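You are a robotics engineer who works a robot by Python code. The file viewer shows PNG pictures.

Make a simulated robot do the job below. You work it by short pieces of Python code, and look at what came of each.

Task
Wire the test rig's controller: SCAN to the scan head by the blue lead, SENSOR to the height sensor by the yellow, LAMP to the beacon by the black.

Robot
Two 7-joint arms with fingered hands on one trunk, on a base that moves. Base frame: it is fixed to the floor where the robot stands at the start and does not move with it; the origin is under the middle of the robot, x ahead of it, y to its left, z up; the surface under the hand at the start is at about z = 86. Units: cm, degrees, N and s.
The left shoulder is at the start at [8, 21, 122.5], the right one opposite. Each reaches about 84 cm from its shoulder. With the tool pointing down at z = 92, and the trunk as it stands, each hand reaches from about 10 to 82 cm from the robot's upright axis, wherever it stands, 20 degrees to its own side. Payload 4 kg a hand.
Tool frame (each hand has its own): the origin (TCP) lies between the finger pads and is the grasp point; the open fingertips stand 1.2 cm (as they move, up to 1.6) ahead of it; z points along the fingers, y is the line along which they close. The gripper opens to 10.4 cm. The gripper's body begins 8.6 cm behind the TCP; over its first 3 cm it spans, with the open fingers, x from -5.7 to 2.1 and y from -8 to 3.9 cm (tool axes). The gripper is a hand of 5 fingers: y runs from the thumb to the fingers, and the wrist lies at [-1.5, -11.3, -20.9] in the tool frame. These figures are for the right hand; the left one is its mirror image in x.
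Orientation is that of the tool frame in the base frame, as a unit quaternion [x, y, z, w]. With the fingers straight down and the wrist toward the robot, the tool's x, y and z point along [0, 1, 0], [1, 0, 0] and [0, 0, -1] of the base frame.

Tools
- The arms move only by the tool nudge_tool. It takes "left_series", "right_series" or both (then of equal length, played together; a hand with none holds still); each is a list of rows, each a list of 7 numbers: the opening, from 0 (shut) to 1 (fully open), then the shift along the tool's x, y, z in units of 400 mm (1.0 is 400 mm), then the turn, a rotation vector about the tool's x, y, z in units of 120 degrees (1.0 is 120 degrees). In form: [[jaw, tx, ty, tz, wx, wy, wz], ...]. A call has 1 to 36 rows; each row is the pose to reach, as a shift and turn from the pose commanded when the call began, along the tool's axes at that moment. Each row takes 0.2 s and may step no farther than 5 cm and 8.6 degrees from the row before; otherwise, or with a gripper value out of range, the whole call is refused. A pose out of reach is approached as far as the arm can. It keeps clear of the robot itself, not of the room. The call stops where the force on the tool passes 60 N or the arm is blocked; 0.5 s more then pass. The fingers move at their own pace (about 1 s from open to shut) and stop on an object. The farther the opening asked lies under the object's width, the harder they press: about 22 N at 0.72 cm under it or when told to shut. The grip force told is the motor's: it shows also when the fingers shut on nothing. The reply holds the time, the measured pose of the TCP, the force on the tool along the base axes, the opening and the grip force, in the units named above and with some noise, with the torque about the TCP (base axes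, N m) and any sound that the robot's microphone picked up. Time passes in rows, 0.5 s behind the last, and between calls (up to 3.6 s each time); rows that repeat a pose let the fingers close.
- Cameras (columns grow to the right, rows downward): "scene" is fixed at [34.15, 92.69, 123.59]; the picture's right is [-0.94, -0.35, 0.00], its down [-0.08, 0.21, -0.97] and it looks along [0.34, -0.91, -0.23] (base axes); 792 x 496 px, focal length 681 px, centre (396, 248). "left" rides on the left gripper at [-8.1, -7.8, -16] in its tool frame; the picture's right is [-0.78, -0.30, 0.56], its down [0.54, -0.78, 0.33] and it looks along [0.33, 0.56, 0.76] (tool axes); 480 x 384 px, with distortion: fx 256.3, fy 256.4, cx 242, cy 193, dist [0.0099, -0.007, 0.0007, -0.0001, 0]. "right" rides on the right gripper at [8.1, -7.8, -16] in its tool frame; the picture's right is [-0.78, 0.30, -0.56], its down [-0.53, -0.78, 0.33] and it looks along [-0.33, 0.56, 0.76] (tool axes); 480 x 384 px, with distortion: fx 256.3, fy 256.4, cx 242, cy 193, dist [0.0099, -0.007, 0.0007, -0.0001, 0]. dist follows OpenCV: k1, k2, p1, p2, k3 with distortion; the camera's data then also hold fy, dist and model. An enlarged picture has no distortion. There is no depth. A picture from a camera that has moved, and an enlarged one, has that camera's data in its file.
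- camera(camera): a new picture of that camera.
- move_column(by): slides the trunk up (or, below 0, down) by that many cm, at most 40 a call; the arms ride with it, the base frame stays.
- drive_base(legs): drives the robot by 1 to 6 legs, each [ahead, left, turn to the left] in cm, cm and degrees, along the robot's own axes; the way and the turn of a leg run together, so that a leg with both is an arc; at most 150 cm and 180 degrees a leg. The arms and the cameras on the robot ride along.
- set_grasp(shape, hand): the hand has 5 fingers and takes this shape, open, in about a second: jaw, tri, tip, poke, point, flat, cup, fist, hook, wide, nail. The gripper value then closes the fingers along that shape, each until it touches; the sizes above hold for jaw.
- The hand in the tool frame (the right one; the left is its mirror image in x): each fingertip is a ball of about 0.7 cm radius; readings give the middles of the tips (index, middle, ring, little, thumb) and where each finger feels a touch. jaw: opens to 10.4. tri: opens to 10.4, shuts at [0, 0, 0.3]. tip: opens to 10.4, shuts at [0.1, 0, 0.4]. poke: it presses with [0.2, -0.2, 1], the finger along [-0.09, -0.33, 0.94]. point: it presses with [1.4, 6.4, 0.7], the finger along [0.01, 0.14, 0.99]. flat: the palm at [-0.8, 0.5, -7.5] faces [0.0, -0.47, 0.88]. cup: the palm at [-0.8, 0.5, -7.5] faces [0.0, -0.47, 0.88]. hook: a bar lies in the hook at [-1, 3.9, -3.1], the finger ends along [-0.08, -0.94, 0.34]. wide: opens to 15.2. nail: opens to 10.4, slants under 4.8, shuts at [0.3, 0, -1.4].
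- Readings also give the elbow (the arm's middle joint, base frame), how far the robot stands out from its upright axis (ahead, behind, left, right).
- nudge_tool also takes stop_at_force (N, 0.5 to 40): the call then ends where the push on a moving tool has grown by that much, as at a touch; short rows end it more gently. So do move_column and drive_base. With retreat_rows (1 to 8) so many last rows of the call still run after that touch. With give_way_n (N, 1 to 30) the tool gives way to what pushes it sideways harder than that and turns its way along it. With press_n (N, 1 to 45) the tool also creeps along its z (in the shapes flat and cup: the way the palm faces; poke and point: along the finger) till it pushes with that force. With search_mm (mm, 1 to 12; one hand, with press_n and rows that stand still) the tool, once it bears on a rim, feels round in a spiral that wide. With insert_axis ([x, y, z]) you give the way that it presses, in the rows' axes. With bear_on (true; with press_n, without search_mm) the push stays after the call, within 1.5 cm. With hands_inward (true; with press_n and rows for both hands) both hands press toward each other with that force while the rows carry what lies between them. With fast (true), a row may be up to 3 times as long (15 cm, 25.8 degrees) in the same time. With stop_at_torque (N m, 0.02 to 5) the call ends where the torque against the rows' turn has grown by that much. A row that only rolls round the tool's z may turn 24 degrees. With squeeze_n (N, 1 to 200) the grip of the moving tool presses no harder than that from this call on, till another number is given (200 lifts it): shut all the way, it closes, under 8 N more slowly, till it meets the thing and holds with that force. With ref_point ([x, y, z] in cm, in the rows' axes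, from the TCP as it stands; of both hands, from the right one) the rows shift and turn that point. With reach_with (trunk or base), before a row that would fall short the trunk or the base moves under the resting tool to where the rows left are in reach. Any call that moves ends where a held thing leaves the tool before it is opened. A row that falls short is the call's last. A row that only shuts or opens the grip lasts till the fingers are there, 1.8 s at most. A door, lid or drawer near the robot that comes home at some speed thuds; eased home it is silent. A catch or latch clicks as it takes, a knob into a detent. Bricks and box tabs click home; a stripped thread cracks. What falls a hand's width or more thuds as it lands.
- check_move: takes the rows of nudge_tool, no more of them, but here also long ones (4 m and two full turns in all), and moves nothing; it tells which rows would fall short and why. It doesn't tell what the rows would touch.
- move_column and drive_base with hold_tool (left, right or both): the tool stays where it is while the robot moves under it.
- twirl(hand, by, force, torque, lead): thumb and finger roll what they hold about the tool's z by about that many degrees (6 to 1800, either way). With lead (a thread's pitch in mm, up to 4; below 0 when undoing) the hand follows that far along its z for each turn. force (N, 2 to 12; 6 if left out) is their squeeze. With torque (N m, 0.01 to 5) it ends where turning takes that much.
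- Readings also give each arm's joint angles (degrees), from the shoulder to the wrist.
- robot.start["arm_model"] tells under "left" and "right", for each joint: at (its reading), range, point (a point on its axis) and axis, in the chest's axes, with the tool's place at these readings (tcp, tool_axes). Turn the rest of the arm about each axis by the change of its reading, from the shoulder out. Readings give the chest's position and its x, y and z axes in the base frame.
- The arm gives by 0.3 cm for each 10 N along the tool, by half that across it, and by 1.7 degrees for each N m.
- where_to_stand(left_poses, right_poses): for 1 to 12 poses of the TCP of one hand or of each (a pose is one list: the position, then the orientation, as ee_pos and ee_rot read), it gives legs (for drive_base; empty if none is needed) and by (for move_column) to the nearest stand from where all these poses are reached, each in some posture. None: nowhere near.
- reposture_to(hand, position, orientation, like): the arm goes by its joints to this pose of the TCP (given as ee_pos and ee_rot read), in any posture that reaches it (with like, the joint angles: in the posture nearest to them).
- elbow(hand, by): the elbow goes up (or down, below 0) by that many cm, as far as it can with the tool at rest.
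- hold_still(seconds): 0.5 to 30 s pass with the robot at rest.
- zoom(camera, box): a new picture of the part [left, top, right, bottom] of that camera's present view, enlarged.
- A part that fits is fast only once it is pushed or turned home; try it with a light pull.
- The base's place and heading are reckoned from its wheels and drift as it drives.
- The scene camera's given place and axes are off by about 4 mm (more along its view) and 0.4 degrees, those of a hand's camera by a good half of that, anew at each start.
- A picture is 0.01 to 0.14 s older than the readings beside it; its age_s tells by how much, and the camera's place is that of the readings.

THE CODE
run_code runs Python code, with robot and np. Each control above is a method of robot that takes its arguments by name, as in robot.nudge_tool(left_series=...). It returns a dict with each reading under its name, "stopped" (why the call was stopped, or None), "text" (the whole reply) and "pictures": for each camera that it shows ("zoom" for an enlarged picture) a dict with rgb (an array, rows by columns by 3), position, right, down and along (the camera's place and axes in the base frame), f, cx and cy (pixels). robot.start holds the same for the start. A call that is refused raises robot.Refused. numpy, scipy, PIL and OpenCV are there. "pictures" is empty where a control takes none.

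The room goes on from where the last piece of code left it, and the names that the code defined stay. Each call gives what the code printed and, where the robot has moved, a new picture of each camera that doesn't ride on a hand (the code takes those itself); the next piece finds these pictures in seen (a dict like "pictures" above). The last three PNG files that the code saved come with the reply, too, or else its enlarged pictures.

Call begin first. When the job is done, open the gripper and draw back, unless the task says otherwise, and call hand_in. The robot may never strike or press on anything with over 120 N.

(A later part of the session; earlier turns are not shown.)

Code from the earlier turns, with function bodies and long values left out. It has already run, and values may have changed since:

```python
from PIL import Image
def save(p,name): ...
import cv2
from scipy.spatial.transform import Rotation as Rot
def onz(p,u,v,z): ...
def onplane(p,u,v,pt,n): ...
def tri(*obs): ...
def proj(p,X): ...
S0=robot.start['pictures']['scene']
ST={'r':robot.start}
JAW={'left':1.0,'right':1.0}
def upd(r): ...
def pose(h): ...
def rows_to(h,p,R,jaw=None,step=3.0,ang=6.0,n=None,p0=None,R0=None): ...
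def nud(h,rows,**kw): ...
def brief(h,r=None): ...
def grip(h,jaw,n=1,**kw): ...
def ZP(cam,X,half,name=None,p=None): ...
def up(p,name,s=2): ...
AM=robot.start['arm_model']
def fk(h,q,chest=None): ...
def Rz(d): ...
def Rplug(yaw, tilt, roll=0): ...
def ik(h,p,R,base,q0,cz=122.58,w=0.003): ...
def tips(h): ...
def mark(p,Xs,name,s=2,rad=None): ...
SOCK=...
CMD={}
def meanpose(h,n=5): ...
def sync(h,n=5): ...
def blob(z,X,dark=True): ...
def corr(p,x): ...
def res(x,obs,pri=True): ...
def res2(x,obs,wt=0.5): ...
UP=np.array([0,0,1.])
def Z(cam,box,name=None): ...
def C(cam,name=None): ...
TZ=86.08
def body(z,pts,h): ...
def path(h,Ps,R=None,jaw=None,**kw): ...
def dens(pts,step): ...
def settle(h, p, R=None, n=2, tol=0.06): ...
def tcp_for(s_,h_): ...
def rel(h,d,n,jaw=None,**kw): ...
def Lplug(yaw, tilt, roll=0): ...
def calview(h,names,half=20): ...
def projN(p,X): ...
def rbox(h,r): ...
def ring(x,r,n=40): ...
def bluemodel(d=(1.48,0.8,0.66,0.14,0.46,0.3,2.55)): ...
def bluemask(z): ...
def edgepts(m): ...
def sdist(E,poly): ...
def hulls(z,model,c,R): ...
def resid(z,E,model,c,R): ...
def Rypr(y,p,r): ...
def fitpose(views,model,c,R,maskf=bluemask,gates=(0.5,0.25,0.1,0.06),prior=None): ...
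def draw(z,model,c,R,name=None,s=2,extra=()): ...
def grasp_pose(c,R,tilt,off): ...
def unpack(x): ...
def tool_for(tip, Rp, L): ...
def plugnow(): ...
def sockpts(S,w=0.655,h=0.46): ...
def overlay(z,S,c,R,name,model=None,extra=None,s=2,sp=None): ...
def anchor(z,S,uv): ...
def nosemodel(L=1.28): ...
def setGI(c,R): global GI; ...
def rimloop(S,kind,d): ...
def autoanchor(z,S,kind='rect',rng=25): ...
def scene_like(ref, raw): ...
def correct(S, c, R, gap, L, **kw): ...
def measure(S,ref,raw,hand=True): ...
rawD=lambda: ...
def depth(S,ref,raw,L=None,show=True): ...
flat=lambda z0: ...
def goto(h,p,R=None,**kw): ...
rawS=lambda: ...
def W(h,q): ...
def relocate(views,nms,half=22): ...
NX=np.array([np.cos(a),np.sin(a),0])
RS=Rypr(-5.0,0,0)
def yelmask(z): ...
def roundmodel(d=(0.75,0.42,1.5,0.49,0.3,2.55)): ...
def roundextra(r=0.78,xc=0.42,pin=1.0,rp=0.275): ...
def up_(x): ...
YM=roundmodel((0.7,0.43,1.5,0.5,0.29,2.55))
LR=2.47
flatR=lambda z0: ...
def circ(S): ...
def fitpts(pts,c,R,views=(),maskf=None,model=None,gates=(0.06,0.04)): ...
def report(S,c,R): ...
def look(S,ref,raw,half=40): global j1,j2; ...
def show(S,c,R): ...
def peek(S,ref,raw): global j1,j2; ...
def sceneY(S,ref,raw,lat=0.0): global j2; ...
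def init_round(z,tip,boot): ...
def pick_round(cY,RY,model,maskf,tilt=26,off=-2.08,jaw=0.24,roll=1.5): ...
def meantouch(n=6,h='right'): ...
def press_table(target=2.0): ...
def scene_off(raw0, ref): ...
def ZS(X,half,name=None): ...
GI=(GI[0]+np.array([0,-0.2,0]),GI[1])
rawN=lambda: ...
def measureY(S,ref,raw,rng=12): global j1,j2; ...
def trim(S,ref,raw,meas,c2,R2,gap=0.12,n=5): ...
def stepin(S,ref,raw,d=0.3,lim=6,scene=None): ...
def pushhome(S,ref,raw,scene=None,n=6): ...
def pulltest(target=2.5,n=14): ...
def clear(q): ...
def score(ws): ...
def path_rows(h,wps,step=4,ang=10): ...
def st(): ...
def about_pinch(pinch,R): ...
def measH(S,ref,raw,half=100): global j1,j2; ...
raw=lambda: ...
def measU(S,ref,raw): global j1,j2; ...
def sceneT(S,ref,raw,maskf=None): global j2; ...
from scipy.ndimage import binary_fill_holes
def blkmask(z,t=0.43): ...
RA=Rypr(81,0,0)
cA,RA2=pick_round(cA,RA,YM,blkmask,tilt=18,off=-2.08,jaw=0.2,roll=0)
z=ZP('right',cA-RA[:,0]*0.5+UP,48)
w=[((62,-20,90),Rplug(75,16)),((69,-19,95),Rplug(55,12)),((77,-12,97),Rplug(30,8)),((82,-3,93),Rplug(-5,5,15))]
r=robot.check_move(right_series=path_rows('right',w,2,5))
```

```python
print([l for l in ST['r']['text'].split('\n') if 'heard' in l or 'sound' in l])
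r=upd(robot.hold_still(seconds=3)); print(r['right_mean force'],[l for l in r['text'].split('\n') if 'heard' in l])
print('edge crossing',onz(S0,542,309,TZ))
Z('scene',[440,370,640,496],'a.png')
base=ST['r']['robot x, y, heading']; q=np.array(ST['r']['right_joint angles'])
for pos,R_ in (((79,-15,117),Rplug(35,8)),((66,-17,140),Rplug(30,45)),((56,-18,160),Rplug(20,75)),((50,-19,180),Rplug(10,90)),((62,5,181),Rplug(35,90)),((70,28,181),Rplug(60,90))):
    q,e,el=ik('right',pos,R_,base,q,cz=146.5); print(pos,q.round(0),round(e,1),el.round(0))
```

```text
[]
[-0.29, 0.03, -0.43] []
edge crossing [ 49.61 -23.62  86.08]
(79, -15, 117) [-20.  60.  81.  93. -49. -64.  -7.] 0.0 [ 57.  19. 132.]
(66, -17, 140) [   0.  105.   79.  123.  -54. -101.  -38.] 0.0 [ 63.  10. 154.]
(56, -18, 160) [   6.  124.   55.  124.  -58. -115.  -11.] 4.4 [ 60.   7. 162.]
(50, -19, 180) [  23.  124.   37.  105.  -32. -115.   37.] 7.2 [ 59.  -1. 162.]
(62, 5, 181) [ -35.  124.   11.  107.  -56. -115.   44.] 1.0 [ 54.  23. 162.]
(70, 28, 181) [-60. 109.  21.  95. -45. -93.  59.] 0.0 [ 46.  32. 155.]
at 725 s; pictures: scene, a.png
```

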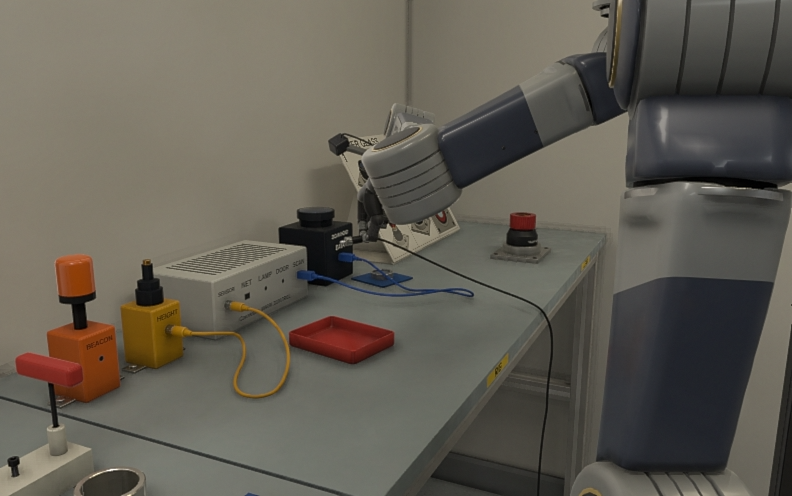

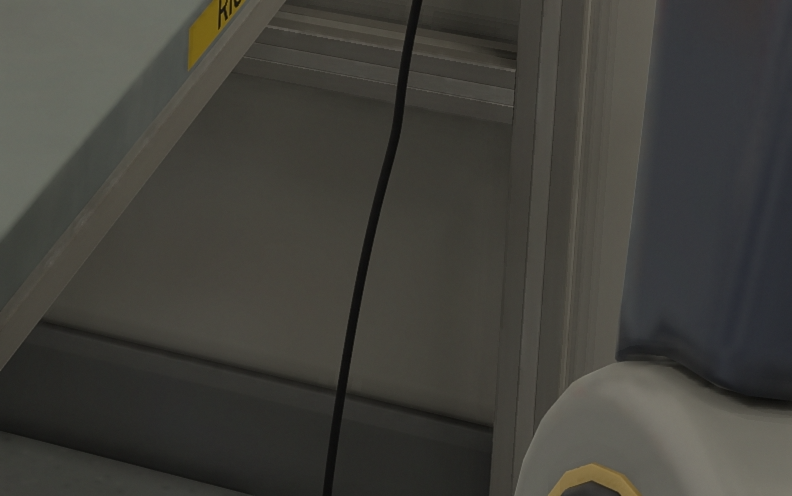

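```python
rg=np.array(AM['right']['range'])
def marg(q): return float(np.min(np.minimum(q-rg[:,0],rg[:,1]-q)))
res=[]
for cz in (134,146):
  for yaw in (-60,-30,0,30):
    for tilt in (80,100,120):
      for roll in (-40,0,40):
        best=None
        for q0 in ([30,100,0,90,0,-60,0],[0,105,79,110,-54,-90,-30]):
            q,e,el=ik('right',(49.5,-20,180),Rplug(yaw,tilt,roll),base,np.array(q0,float),cz=cz)
            if e<0.1 and (best is None or marg(q)>best[0]): best=(round(marg(q)),cz,yaw,tilt,roll,q.round(0))
        if best: res.append(best)
res.sort(key=lambda x:-x[0])
for r_ in res[:14]: print(r_)
```

```text
(38, 146, 30, 120, -40, array([ 69.,  78.,  32.,  95.,  88., -77.,  55.]))
(35, 146, 0, 120, -40, array([ 66.,  80.,  34., 112.,  60., -79.,  55.]))
(30, 146, -60, 120, 0, array([  6.,  86.,  11., 117., -84., -54.,  84.]))
(26, 146, 30, 100, -40, array([ 79.,  87.,  29.,  92.,  82., -89.,  53.]))
(25, 134, 30, 120, -40, array([ 74.,  99.,  27.,  76.,  82., -72.,  57.]))
(25, 146, 0, 100, -40, array([ 81.,  88.,  23., 111.,  55., -90.,  61.]))
(24, 134, 0, 120, -40, array([ 73., 100.,  23.,  93.,  53., -72.,  61.]))
(24, 146, -60, 80, -40, array([  5., 100.,   6., 109., -84., -68.,  21.]))
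(24, 146, -60, 100, -40, array([  7.,  96.,  13., 123., -57., -61.,  13.]))
(24, 146, -60, 100, 0, array([  0., 100.,   8., 107., -95., -70.,  70.]))
(23, 146, -60, 120, 40, array([   4.,  101.,    6.,   93., -107.,  -85.,  126.]))
(23, 146, 30, 120, 0, array([ 83.,  85.,  24., 105.,  71., -92., 109.]))
(21, 134, -30, 120, -40, array([ 67., 103.,  15., 104.,  19., -77.,  59.]))
(21, 146, -30, 120, -40, array([ 55.,  84.,  27., 126.,  23., -81.,  47.]))
at 725 s; pictures: none, as the robot has not moved
```

```python
base2=[10.8,24.6,5.2]
UPW=[((76,-17,117),Rplug(10,20)),((69,-19,135),Rplug(-10,45)),((59,-21,152),Rplug(-20,70)),((51,-22,165),Rplug(-25,85)),((49.5,-21,182),Rplug(-25,90)),((62,0,184),Rplug(10,90)),((79,33,184),Rplug(45,90))]
DNW=[((79,33,176),Rplug(45,90)),((66,32,162),Rplug(50,80)),((57,20,147),Rplug(45,65)),((56,4,131),Rplug(25,45)),((62,-8,118),Rplug(10,30)),((72,-10,107),Rplug(0,15))]
q=np.array(ST['r']['right_joint angles']); pp,RR=np.array([79,-15,117.]),Rplug(35,8)
for pos,R_ in UPW+DNW:
    w_=Rot.from_matrix(RR.T@R_).as_rotvec(); m=99
    for t in (.33,.66,1):
        q,e,el=ik('right',pp+(np.array(pos)-pp)*t,RR@Rot.from_rotvec(w_*t).as_matrix(),base2,q,cz=145.5,w=0.03); m=min(m,marg(q))
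    pp,RR=np.array(pos,float),R_; print(pos,q.round(0),round(e,1),round(m),el.round(0))
```

```text
(76, -17, 117) [-14.  67.  76.  68. -72. -53.  44.] 0.0 54 [ 46.  15. 134.]
(69, -19, 135) [-25.  75.  70.  98. -72. -56.  52.] 0.0 49 [ 44.  21. 137.]
(59, -21, 152) [-27.  84.  55. 118. -69. -57.  50.] 0.0 29 [ 45.  22. 141.]
(51, -22, 165) [-23.  97.  37. 120. -72. -61.  46.] 0.0 27 [ 46.  19. 147.]
(49.5, -21, 182) [-13. 117.  22.  93. -80. -73.  57.] 0.0 7 [ 46.  14. 157.]
(62, 0, 184) [-32. 114.  19.  85. -67. -81.  65.] 0.0 8 [ 42.  22. 156.]
(79, 33, 184) [-36. 115.  24.  36. -50. -57.  95.] 0.0 9 [ 41.  23. 157.]
(79, 33, 176) [-39.  99.  23.  56. -45. -58.  89.] 0.0 15 [ 41.  26. 148.]
(66, 32, 162) [-54.  76.  23. 100. -42. -79.  71.] 0.0 34 [ 34.  29. 136.]
(57, 20, 147) [-62.  58.  32. 134. -47. -96.  50.] 0.0 13 [ 29.  27. 128.]
(56, 4, 131) [-63.  33.  63. 140. -41. -89.  49.] 0.0 6 [ 25.  20. 120.]
(62, -8, 118) [-45.  31.  72. 113. -42. -73.  53.] 0.0 14 [ 29.  17. 120.]
(72, -10, 107) [-21.  47.  61.  65. -70. -65.  76.] 0.0 46 [ 39.  15. 124.]
at 725 s; pictures: none, as the robot has not moved
```

```python
def heard(r): 
    h=[l for l in r['text'].split('\n') if 'heard' in l]
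    if h or r['stopped']: print(h,r['stopped'])
for k in range(3):
    r=upd(robot.move_column(by=6.3)); heard(r)
sync('right'); st()
r=upd(robot.drive_base(legs=[[-14,0,0]],hold_tool='right')); heard(r); sync('right'); st(); print(r['robot x, y, heading'],r['chest position'])
C('right','b.png');
```

```text
[ 78.86 -15.01 115.97] [-21.4, 65.8, 86.9, 95.0, -50.3, -60.1, -12.6] [58.32, 19.98, 133.1] w 0.15 g 9.3 F [-0.2, -0.4, -0.1]
[ 79.21 -14.87 115.99] [-9.3, 71.4, 78.2, 59.7, -68.9, -52.4, 14.8] [48.08, 13.63, 135.54] w 0.15 g 9.0 F [0.1, 0.7, -1.1]
[11.16, 24.6, 5.3] [11.48, 24.72, 145.53]
at 745 s; pictures: scene, b.png
```

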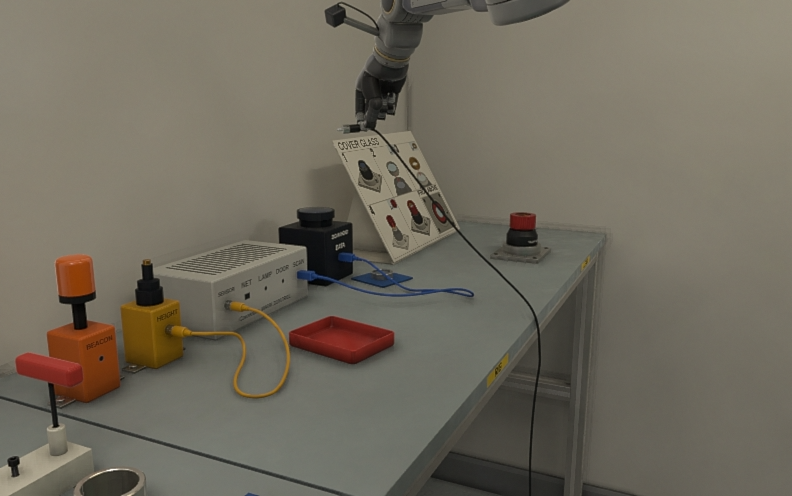

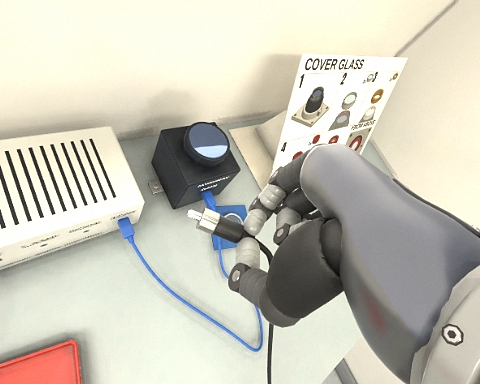

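```python
print(onz(S0,536,322,TZ))
UPW=[((76,-15,120),Rplug(10,20)),((69,-15,135),Rplug(-10,45)),((59,-15,152),Rplug(-15,72)),((51,-15,165),Rplug(-20,90)),((49.5,-15,182),Rplug(-20,100))]
r=robot.check_move(right_series=path_rows('right',UPW,4,8)); print(r['text'].split('\n')[0][:300])
for w in UPW[:3]:
    r=goto('right',*w,step=1.0,ang=2.5,quiet=True); heard(r); st()
upd(robot.hold_still(seconds=1)); C('right','b.png');
```

```text
[ 49.51 -16.29  86.08]
every row is in reach
[ 75.96 -15.08 119.87] [-18.3, 71.7, 78.7, 73.6, -76.0, -54.0, 41.4] [46.5, 17.62, 135.69] w 0.15 g 9.1 F [-0.4, 0.1, -1.7]
[ 68.95 -15.14 135.  ] [-33.3, 77.3, 72.4, 102.3, -77.5, -53.8, 55.2] [42.88, 23.94, 138.63] w 0.15 g 8.6 F [0.5, -0.9, -0.2]
[ 59.03 -14.81 152.04] [-41.3, 85.8, 54.6, 125.2, -72.8, -52.9, 47.7] [40.34, 27.44, 142.21] w 0.15 g 9.5 F [0.1, -0.1, -0.3]
at 762 s; pictures: scene, b.png
```

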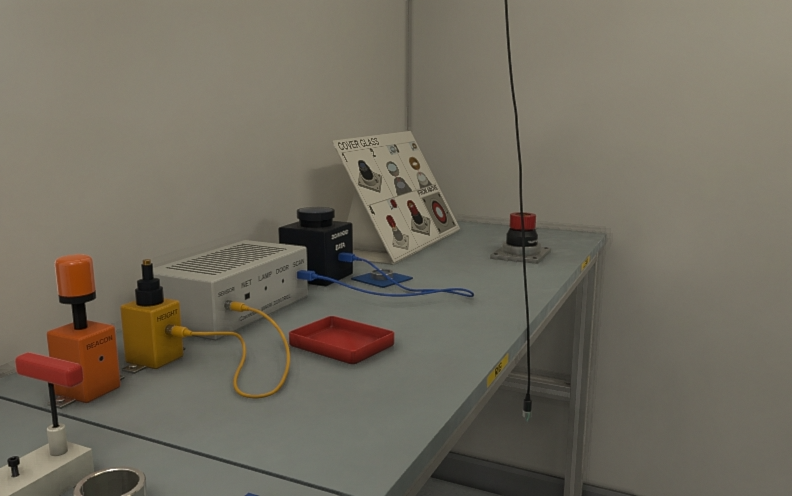

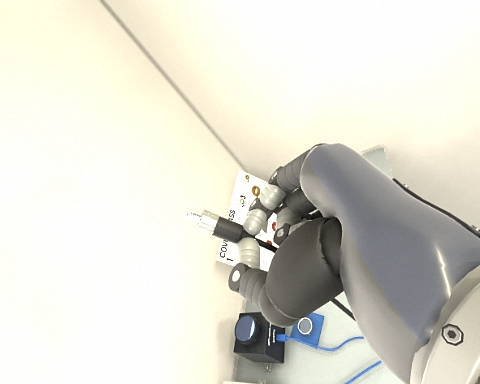

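```python
print('tip',onplane(S0,527,421,[0,-14,0],[0,1,0]))
r=goto('right',(50,-14.5,156),Rplug(-20,85),step=0.6,ang=2.0,quiet=True); heard(r); st()
upd(robot.hold_still(seconds=2)); p=C('scene','a.png')
r=goto('right',(49,-14.5,168),Rplug(-20,95),step=0.7,ang=2.0,hold=2,quiet=True); heard(r); st()
upd(robot.hold_still(seconds=1))
```

```text
tip [ 49.89 -14.    69.18]
[ 49.98 -14.39 155.96] [-47.1, 84.4, 43.9, 140.0, -72.7, -51.6, 44.6] [38.18, 28.76, 141.11] w 0.15 g 8.9 F [0.0, -0.1, -0.2]
[ 48.88 -14.44 167.82] [-43.6, 99.2, 29.5, 128.4, -79.1, -52.5, 45.1] [40.41, 27.88, 148.66] w 0.15 g 9.2 F [-0.7, 0.7, -0.2]
at 774 s; pictures: scene, a.png
```

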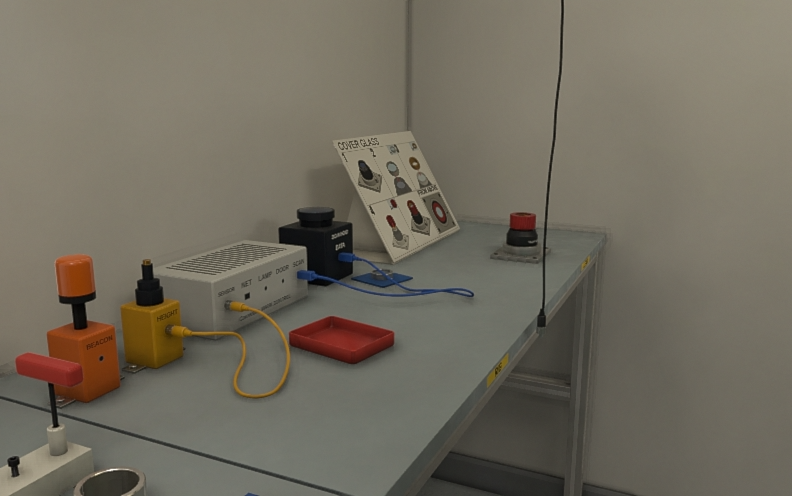

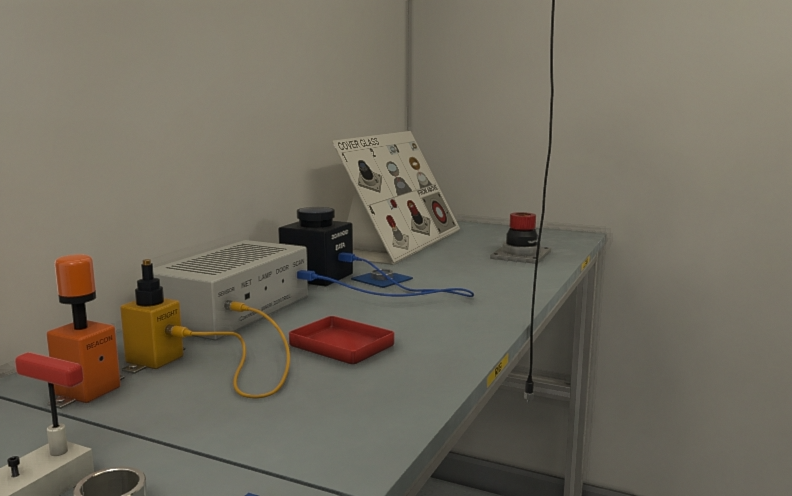

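```python
def smooth(h,p,R,n=36,**kw):
    p0,R0=CMD[h]; d=R0.T@(np.array(p,float)-p0); w=Rot.from_matrix(R0.T@R).as_rotvec(degrees=True)
    rows=[[float(JAW[h])]+list(map(float,d*s/40))+list(map(float,w*s/120)) for s in (1-np.cos(np.pi*np.arange(1,n+1)/n))/2]
    ck=robot.check_move(**{h+'_series':rows})
    if 'every row is in reach' not in ck['text']: print(ck['text'][:300]); raise RuntimeError('reach')
    r=nud(h,rows,**kw); CMD[h]=(np.array(p,float),R); heard(r); st(); return r
smooth('right',(49,-14.5,177),Rplug(-15,100),18)
C('scene','a.png')
smooth('right',(77,33,176),Rplug(45,95),36)
upd(robot.hold_still(seconds=2))
```

```text
[ 48.93 -14.44 176.88] [-28.2, 108.1, 20.2, 115.4, -72.3, -69.1, 48.7] [45.31, 21.27, 153.06] w 0.12 g 9.0 F [-0.6, -1.1, -0.1]
[ 76.95  33.16 176.02] [-45.8, 95.5, 27.0, 66.9, -48.3, -55.0, 86.9] [38.92, 28.62, 146.24] w 0.11 g 9.0 F [0.6, 0.1, -0.4]
at 791 s; pictures: scene, a.png
```

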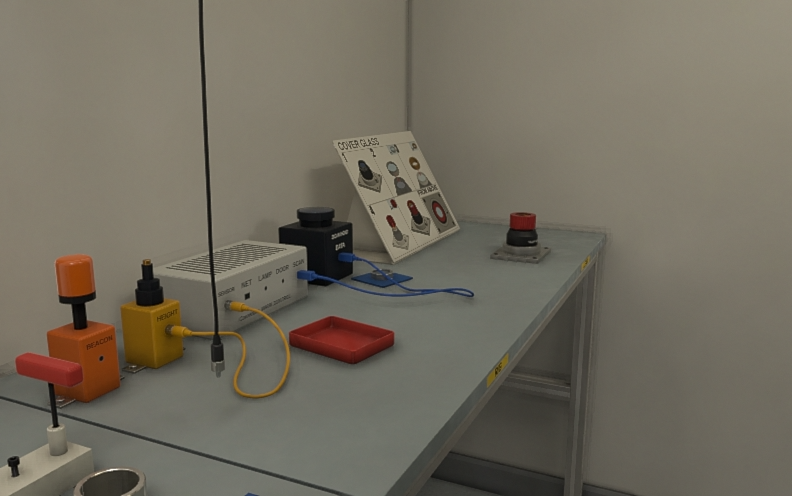

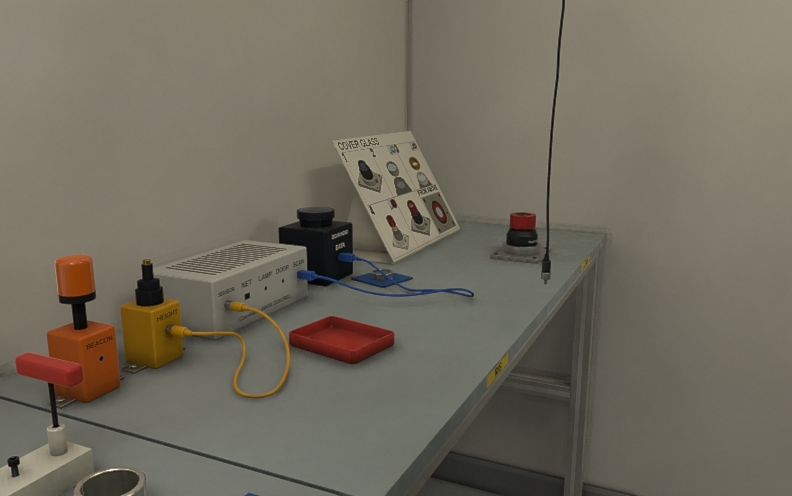

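```python
print('tip',onplane(S0,218,377,[0,32.3,0],[0,1,0]))
smooth('right',(80,33.5,170),Rplug(45,90),20)
upd(robot.hold_still(seconds=1)); C('scene','a.png')
smooth('right',(72,33.5,166.5),Rplug(45,85),16); C('scene','b.png')
smooth('right',(65,32,158),Rplug(48,78),18)
```

```text
tip [77.85 32.3  92.01]
[ 79.96  33.55 170.02] [-44.1, 90.0, 28.9, 66.8, -46.3, -54.0, 85.2] [39.78, 27.91, 143.63] w 0.11 g 9.7 F [0.8, 0.1, 0.1]
[ 71.97  33.49 166.46] [-53.2, 82.8, 25.9, 85.9, -48.5, -66.7, 78.7] [35.81, 30.37, 140.01] w 0.11 g 9.1 F [-0.4, -0.5, -1.0]
[ 64.98  32.16 157.83] [-61.6, 69.8, 27.0, 106.8, -47.8, -77.0, 69.6] [30.97, 30.33, 133.57] w 0.11 g 9.1 F [-0.3, 0.1, 0.0]
at 806 s; pictures: scene, a.png, b.png
```

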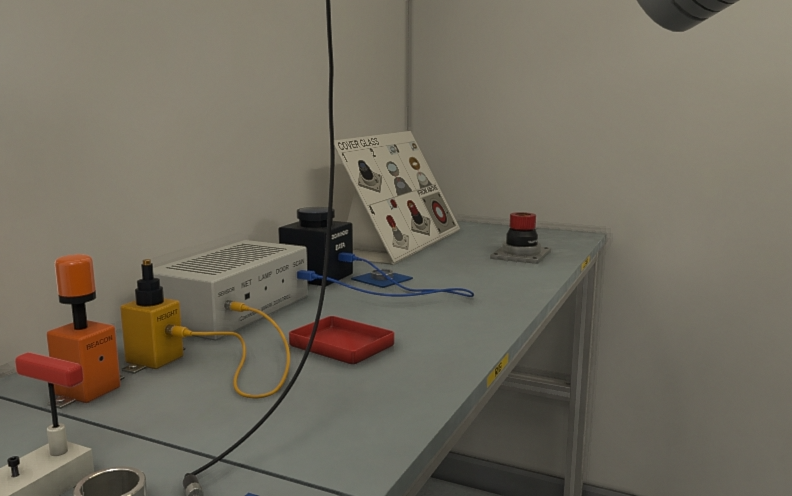

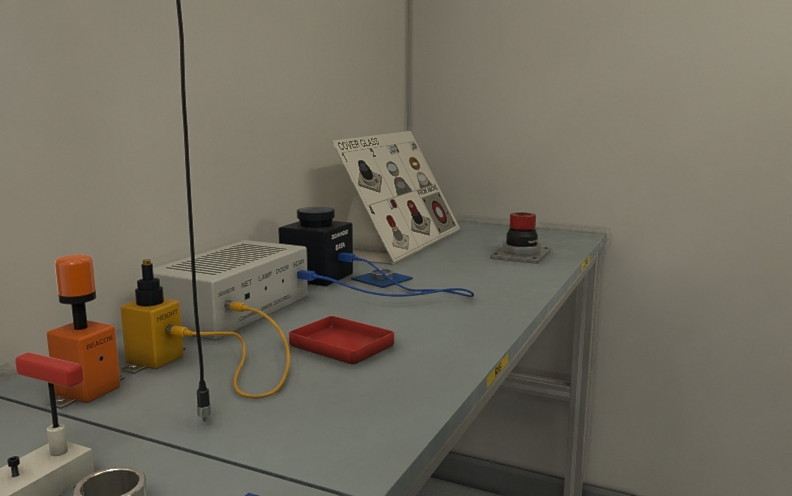

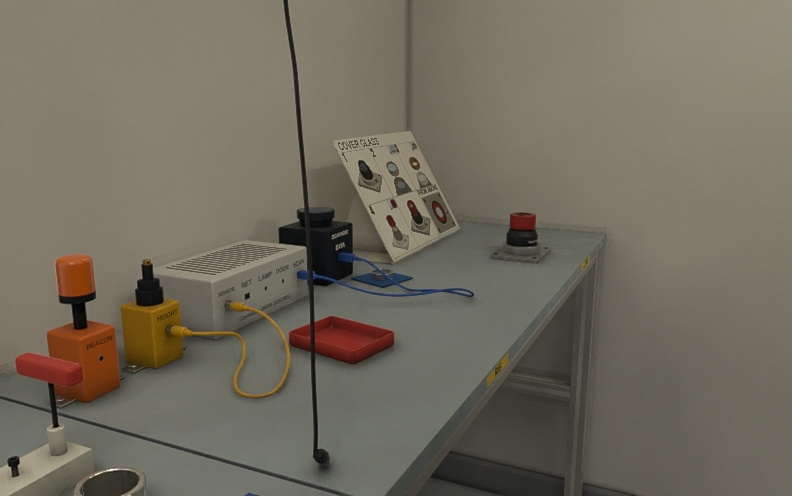

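```python
print(onz(S0,188,478,TZ+.7),onz(S0,196,494,TZ+.7))
smooth('right',(64,16,159),Rplug(35,78),24); upd(robot.hold_still(seconds=1))
```

```text
[73.8  43.73 86.78] [71.41 45.73 86.78]
[ 63.99  15.98 158.87] [-51.6, 76.1, 29.2, 119.9, -50.0, -86.1, 54.3] [35.96, 29.14, 136.74] w 0.12 g 8.3 F [0.1, -0.1, -0.9]
at 813 s; pictures: scene
```

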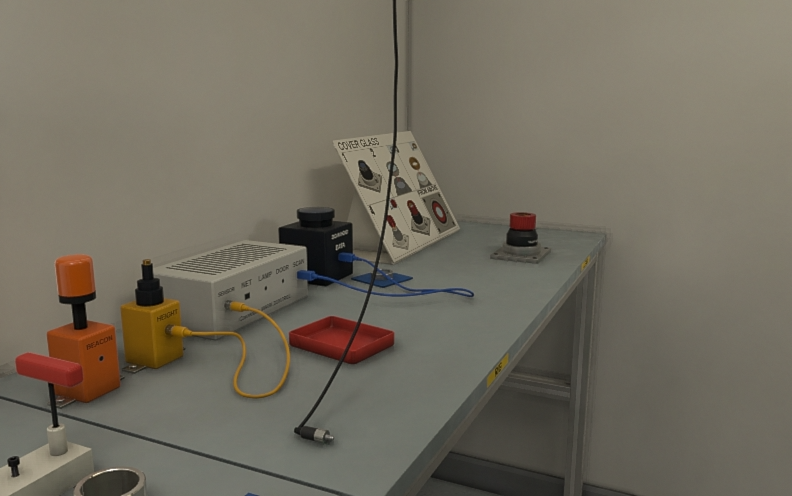

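```python
smooth('right',(63,2,152),Rplug(0,70),24); upd(robot.hold_still(seconds=1)); Z('scene',[240,360,440,486],'a.png');
```

```text
[ 62.97   1.88 151.98] [-44.9, 63.5, 28.9, 121.1, -75.3, -81.2, 69.8] [36.82, 25.15, 130.94] w 0.12 g 9.1 F [-0.1, 0.3, 0.7]
at 820 s; pictures: scene, a.png
```

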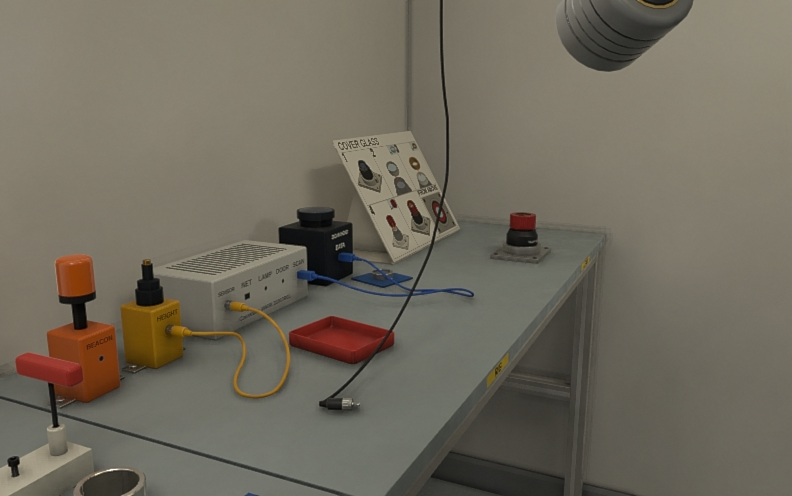

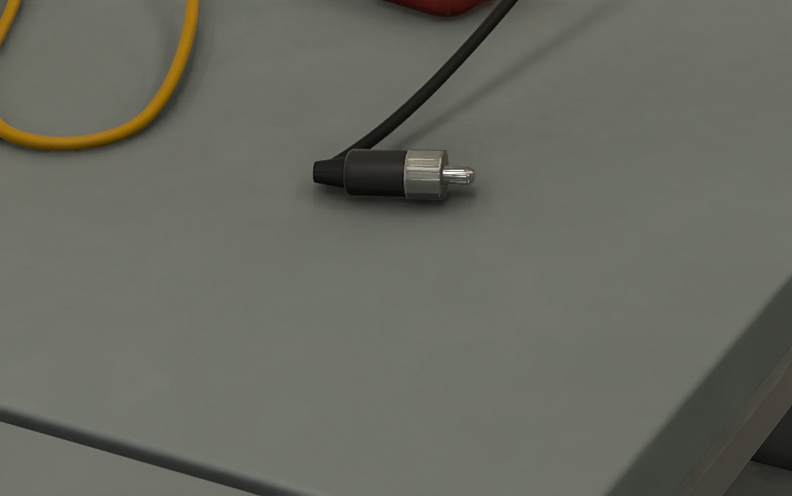

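```python
smooth('right',(60,-6,138),Rplug(0,52),22); C('scene','a.png')
smooth('right',(62,-14,124),Rplug(-2,32),22); upd(robot.hold_still(seconds=0.5))
```

```text
[ 59.85  -6.07 137.91] [-40.0, 49.2, 48.2, 130.4, -58.9, -84.4, 55.5] [35.54, 21.16, 125.1] w 0.12 g 9.0 F [-0.2, 0.8, 0.4]
[ 61.89 -14.01 123.77] [-29.1, 40.4, 61.2, 112.9, -50.1, -78.5, 52.2] [35.52, 16.72, 122.07] w 0.12 g 8.9 F [-0.2, -0.8, -1.1]
at 830 s; pictures: scene, a.png
```

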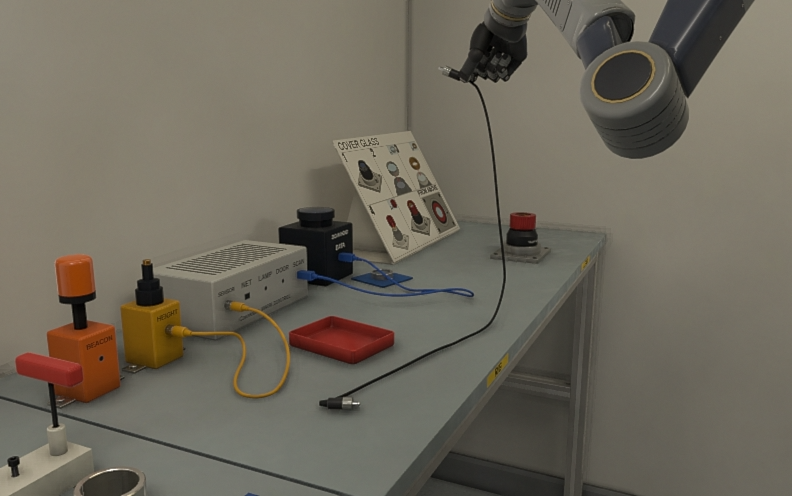

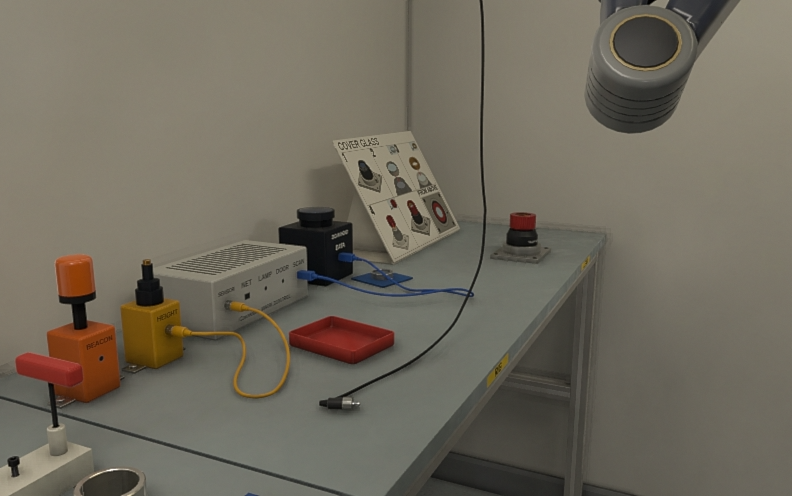

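```python
smooth('right',(75,-12,116),Rplug(-3,15),22); C('scene','a.png')
r=upd(robot.drive_base(legs=[[13.6,0,0]],hold_tool='right')); heard(r); sync('right'); st(); print(r['robot x, y, heading'],r['chest position'])
```

```text
[ 74.93 -12.01 115.91] [-14.4, 56.2, 52.6, 64.7, -71.1, -74.9, 71.1] [43.53, 14.05, 127.8] w 0.11 g 8.8 F [-0.6, -0.1, -1.3]
[ 74.85 -11.83 115.89] [-28.4, 39.1, 61.4, 99.5, -59.2, -81.5, 55.5] [48.59, 17.24, 121.7] w 0.11 g 9.0 F [0.0, 0.7, 0.6]
[24.61, 25.79, 5.8] [24.65, 26.03, 145.51]
at 841 s; pictures: scene, a.png
```

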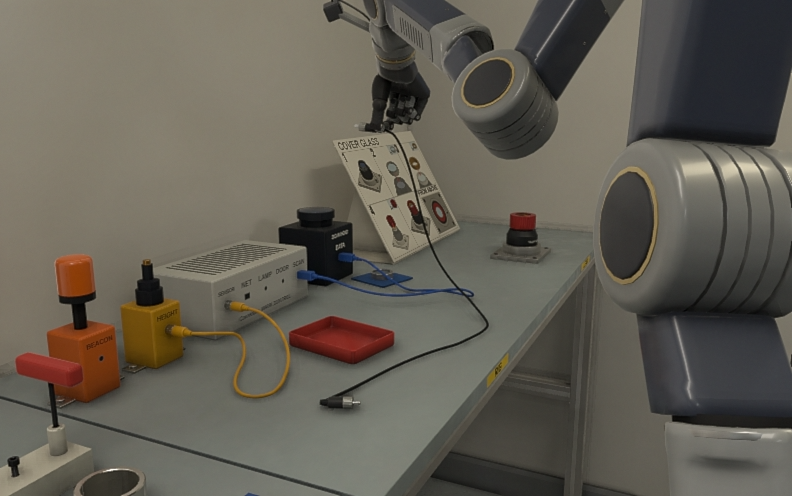

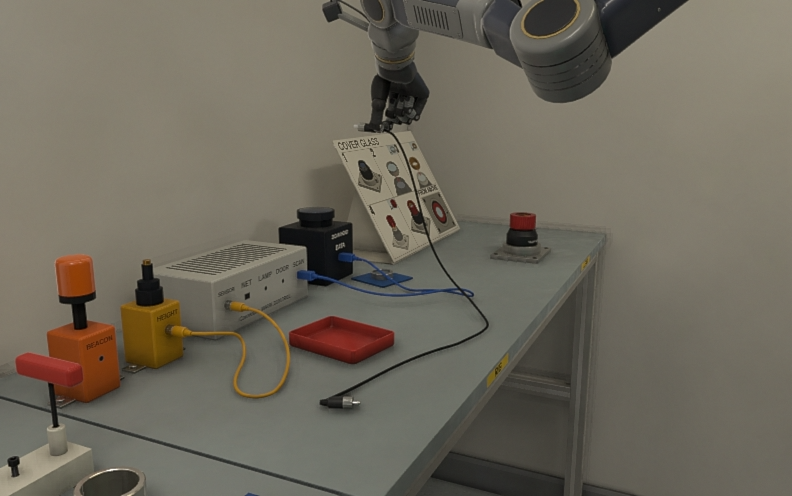

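```python
smooth('right',(84,-6,114),Rplug(-5,12),18)
r=upd(robot.move_column(by=-8)); heard(r); sync('right'); C('scene','a.png')
r=upd(robot.move_column(by=-7)); heard(r); sync('right'); st()
p=C('right','b.png'); S=SOCK['LAMP']; print(S,proj(p,S)); z=ZP('right',S,60,'c.png',p=p); print(projN(z,S[None]))
```

```text
[ 83.94  -5.98 114.05] [-24.0, 49.8, 53.5, 73.2, -71.2, -81.7, 74.2] [52.72, 18.46, 125.28] w 0.06 g 9.3 F [-0.1, -0.1, -0.7]
[83.97 -5.96 99.05] [-24.3, 50.3, 54.4, 73.0, -71.8, -81.2, 74.2] [52.95, 18.33, 110.31] w 0.06 g 9.1 F [-0.3, -0.4, 0.0]
[92.25 -3.1  91.  ] [118.26 263.85]
[[240.57 191.41]]
at 853 s; pictures: scene, a.png, b.png, c.png
```

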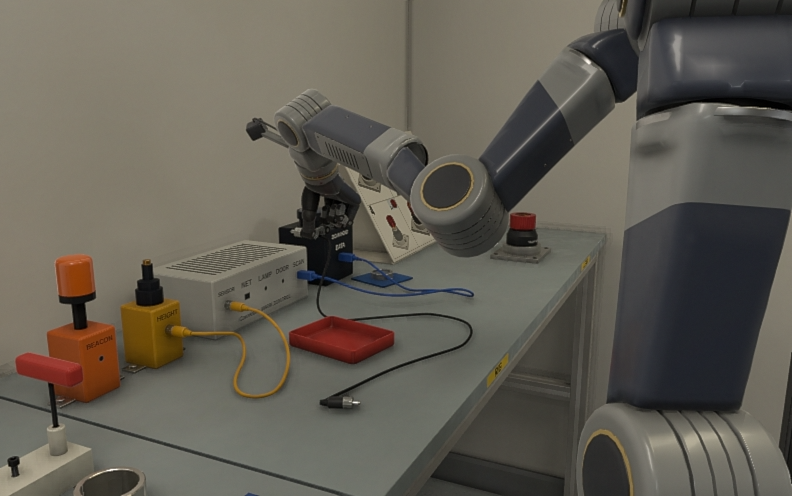

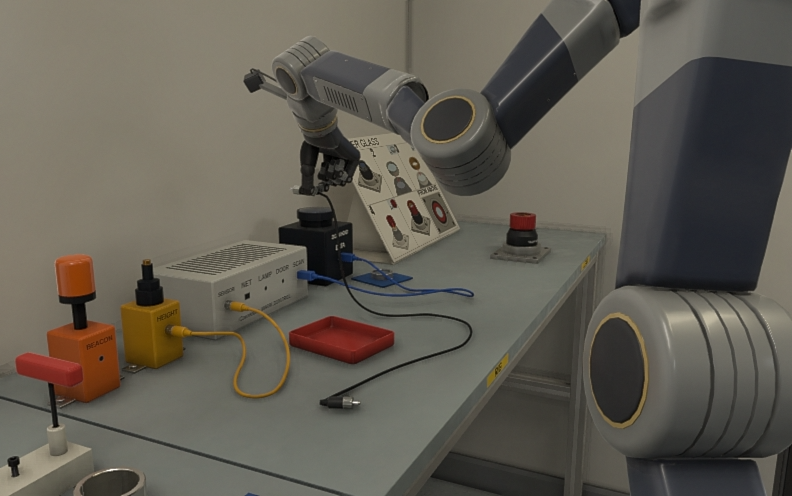

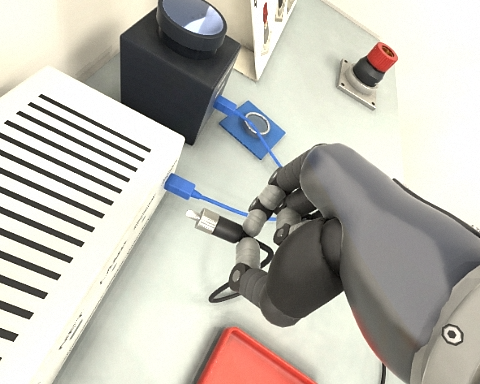

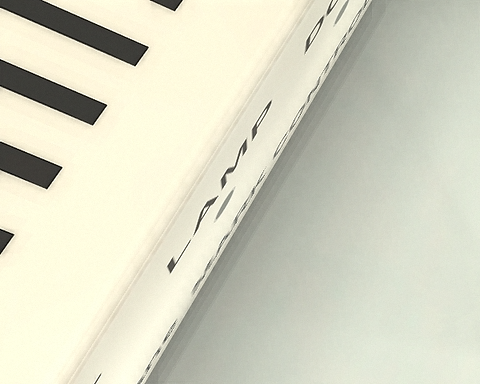

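```python
r=upd(robot.move_column(by=-5)); heard(r); sync('right')
tg,Rt=about_pinch(S-10.5*NX,Rplug(-5,8,18))
smooth('right',tg,Rt,14); upd(robot.hold_still(seconds=1))
p_,R_=pose('right'); setGI(p_+R_@np.array([2.4,-0.5,-0.8]),R_@np.diag([1,-1,-1.])@Rypr(4,8,0)); c,R=plugnow()
p=C('right','c.png')
j1=ZP('right',(c+S)/2-NX*0.3,105,p=p); Image.fromarray(cv2.resize(j1['rgb'],None,fx=2,fy=2,interpolation=cv2.INTER_CUBIC)).save('a.png')
raw=lambda: ZP('scene',S-5*NX,48,p=S0); j2=raw(); save(j2,'b.png'); print(projN(j1,S[None])*2,projN(j2,S[None]))
```

```text
[81.38 -2.11 89.71] [-25.1, 50.7, 63.1, 75.9, -59.0, -86.3, 66.6] [53.0, 19.29, 105.97] w 0.06 g 9.4 F [0.3, 0.0, -0.5]
[[166.5  207.69]] [[187.4  218.85]]
at 861 s; pictures: scene, c.png, a.png, b.png
```

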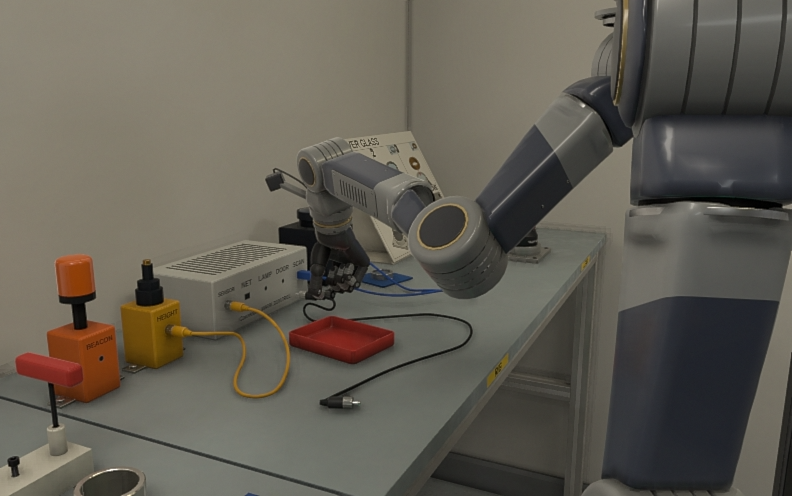

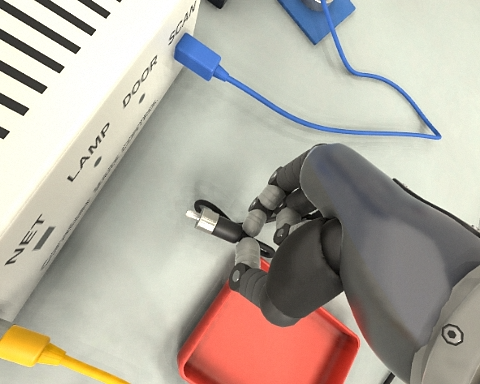

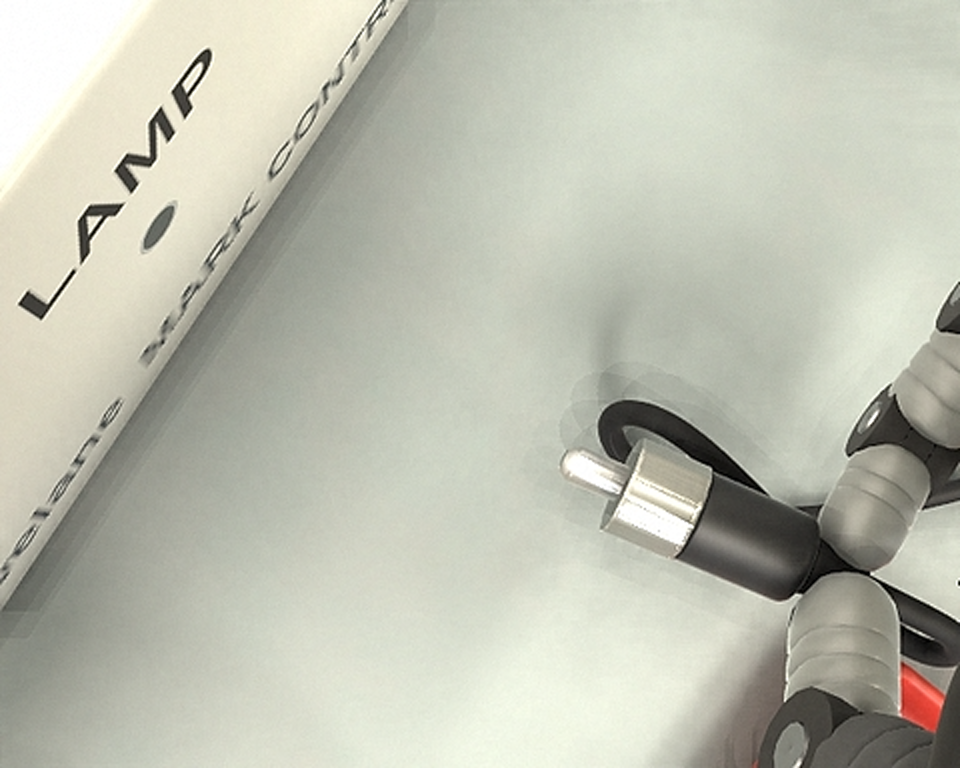

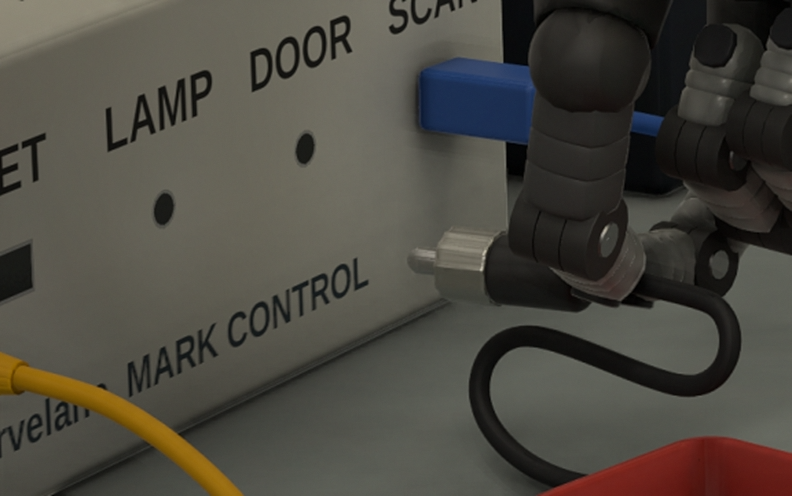

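```python
Sn=onz(j1,159/2,227/2,91.0); print('S new',Sn,Sn-S)
e1=onz(j1,408/2,0,TZ); e2=onz(j1,0,611/2,TZ); d=e2-e1; print('face yaw',np.degrees(np.arctan2(d[1],d[0]))-90, e1,e2)
S=Sn; SOCK['LAMP']=Sn
ref=anchor(j2,S,(163.5,208)); j2=ref
def blk2(z):
    g=cv2.GaussianBlur(z['rgb'],(3,3),0).astype(float).mean(2)
    return binary_fill_holes(g<(0.45*np.percentile(g,75) if g.shape[1]==480 else 0.48*np.percentile(g,75)))
P=lambda x: np.array([x,0,0.])
c,R=fitpts([(j1,P(2.47),(563/2,459/2)),(j1,P(1.5),(622/2,483/2)),(j1,P(0.43),(689/2,511/2)),(j2,P(2.47),(409,258)),(j2,P(1.5),(452,263)),(j2,P(0.43),(502,268))],c,RS); report(S,c,R)
c,R=fitpose([j1,j2],YM,c,R,maskf=blk2,gates=(0.08,0.04),prior=lambda cc,RR_:np.r_[RR_[2,1],2*(cc+RR_[:,0]*LR-(c+R[:,0]*LR))]); report(S,c,R)
show(S,c,R); setGI(c,R); print(GI[0],GI[1][:,0]); Image.fromarray((blk2(j2)*255).astype(np.uint8)).save('c.png')
```

```text
S new [92.21 -2.83 91.  ] [-0.04  0.28  0.  ]
face yaw -4.555302416808544 [91.83 -9.4  86.08] [92.81  2.94 86.08]
pts fit [0.65 0.01 0.  ] res 0.051
tip rel [-6.05  0.2  -0.21] ypr rel [5.65 0.01 0.  ]
fit [83.77 -2.13 90.79] ypr [ 0.67  0.07 -0.19] n [48, 89] rms 0.018
tip rel [-6.01  0.2  -0.21] ypr rel [ 5.67  0.07 -0.19]
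[ 2.48 -0.48 -0.67] [ 0.98 -0.09  0.16]
at 861 s; pictures: a.png, b.png, c.png
```

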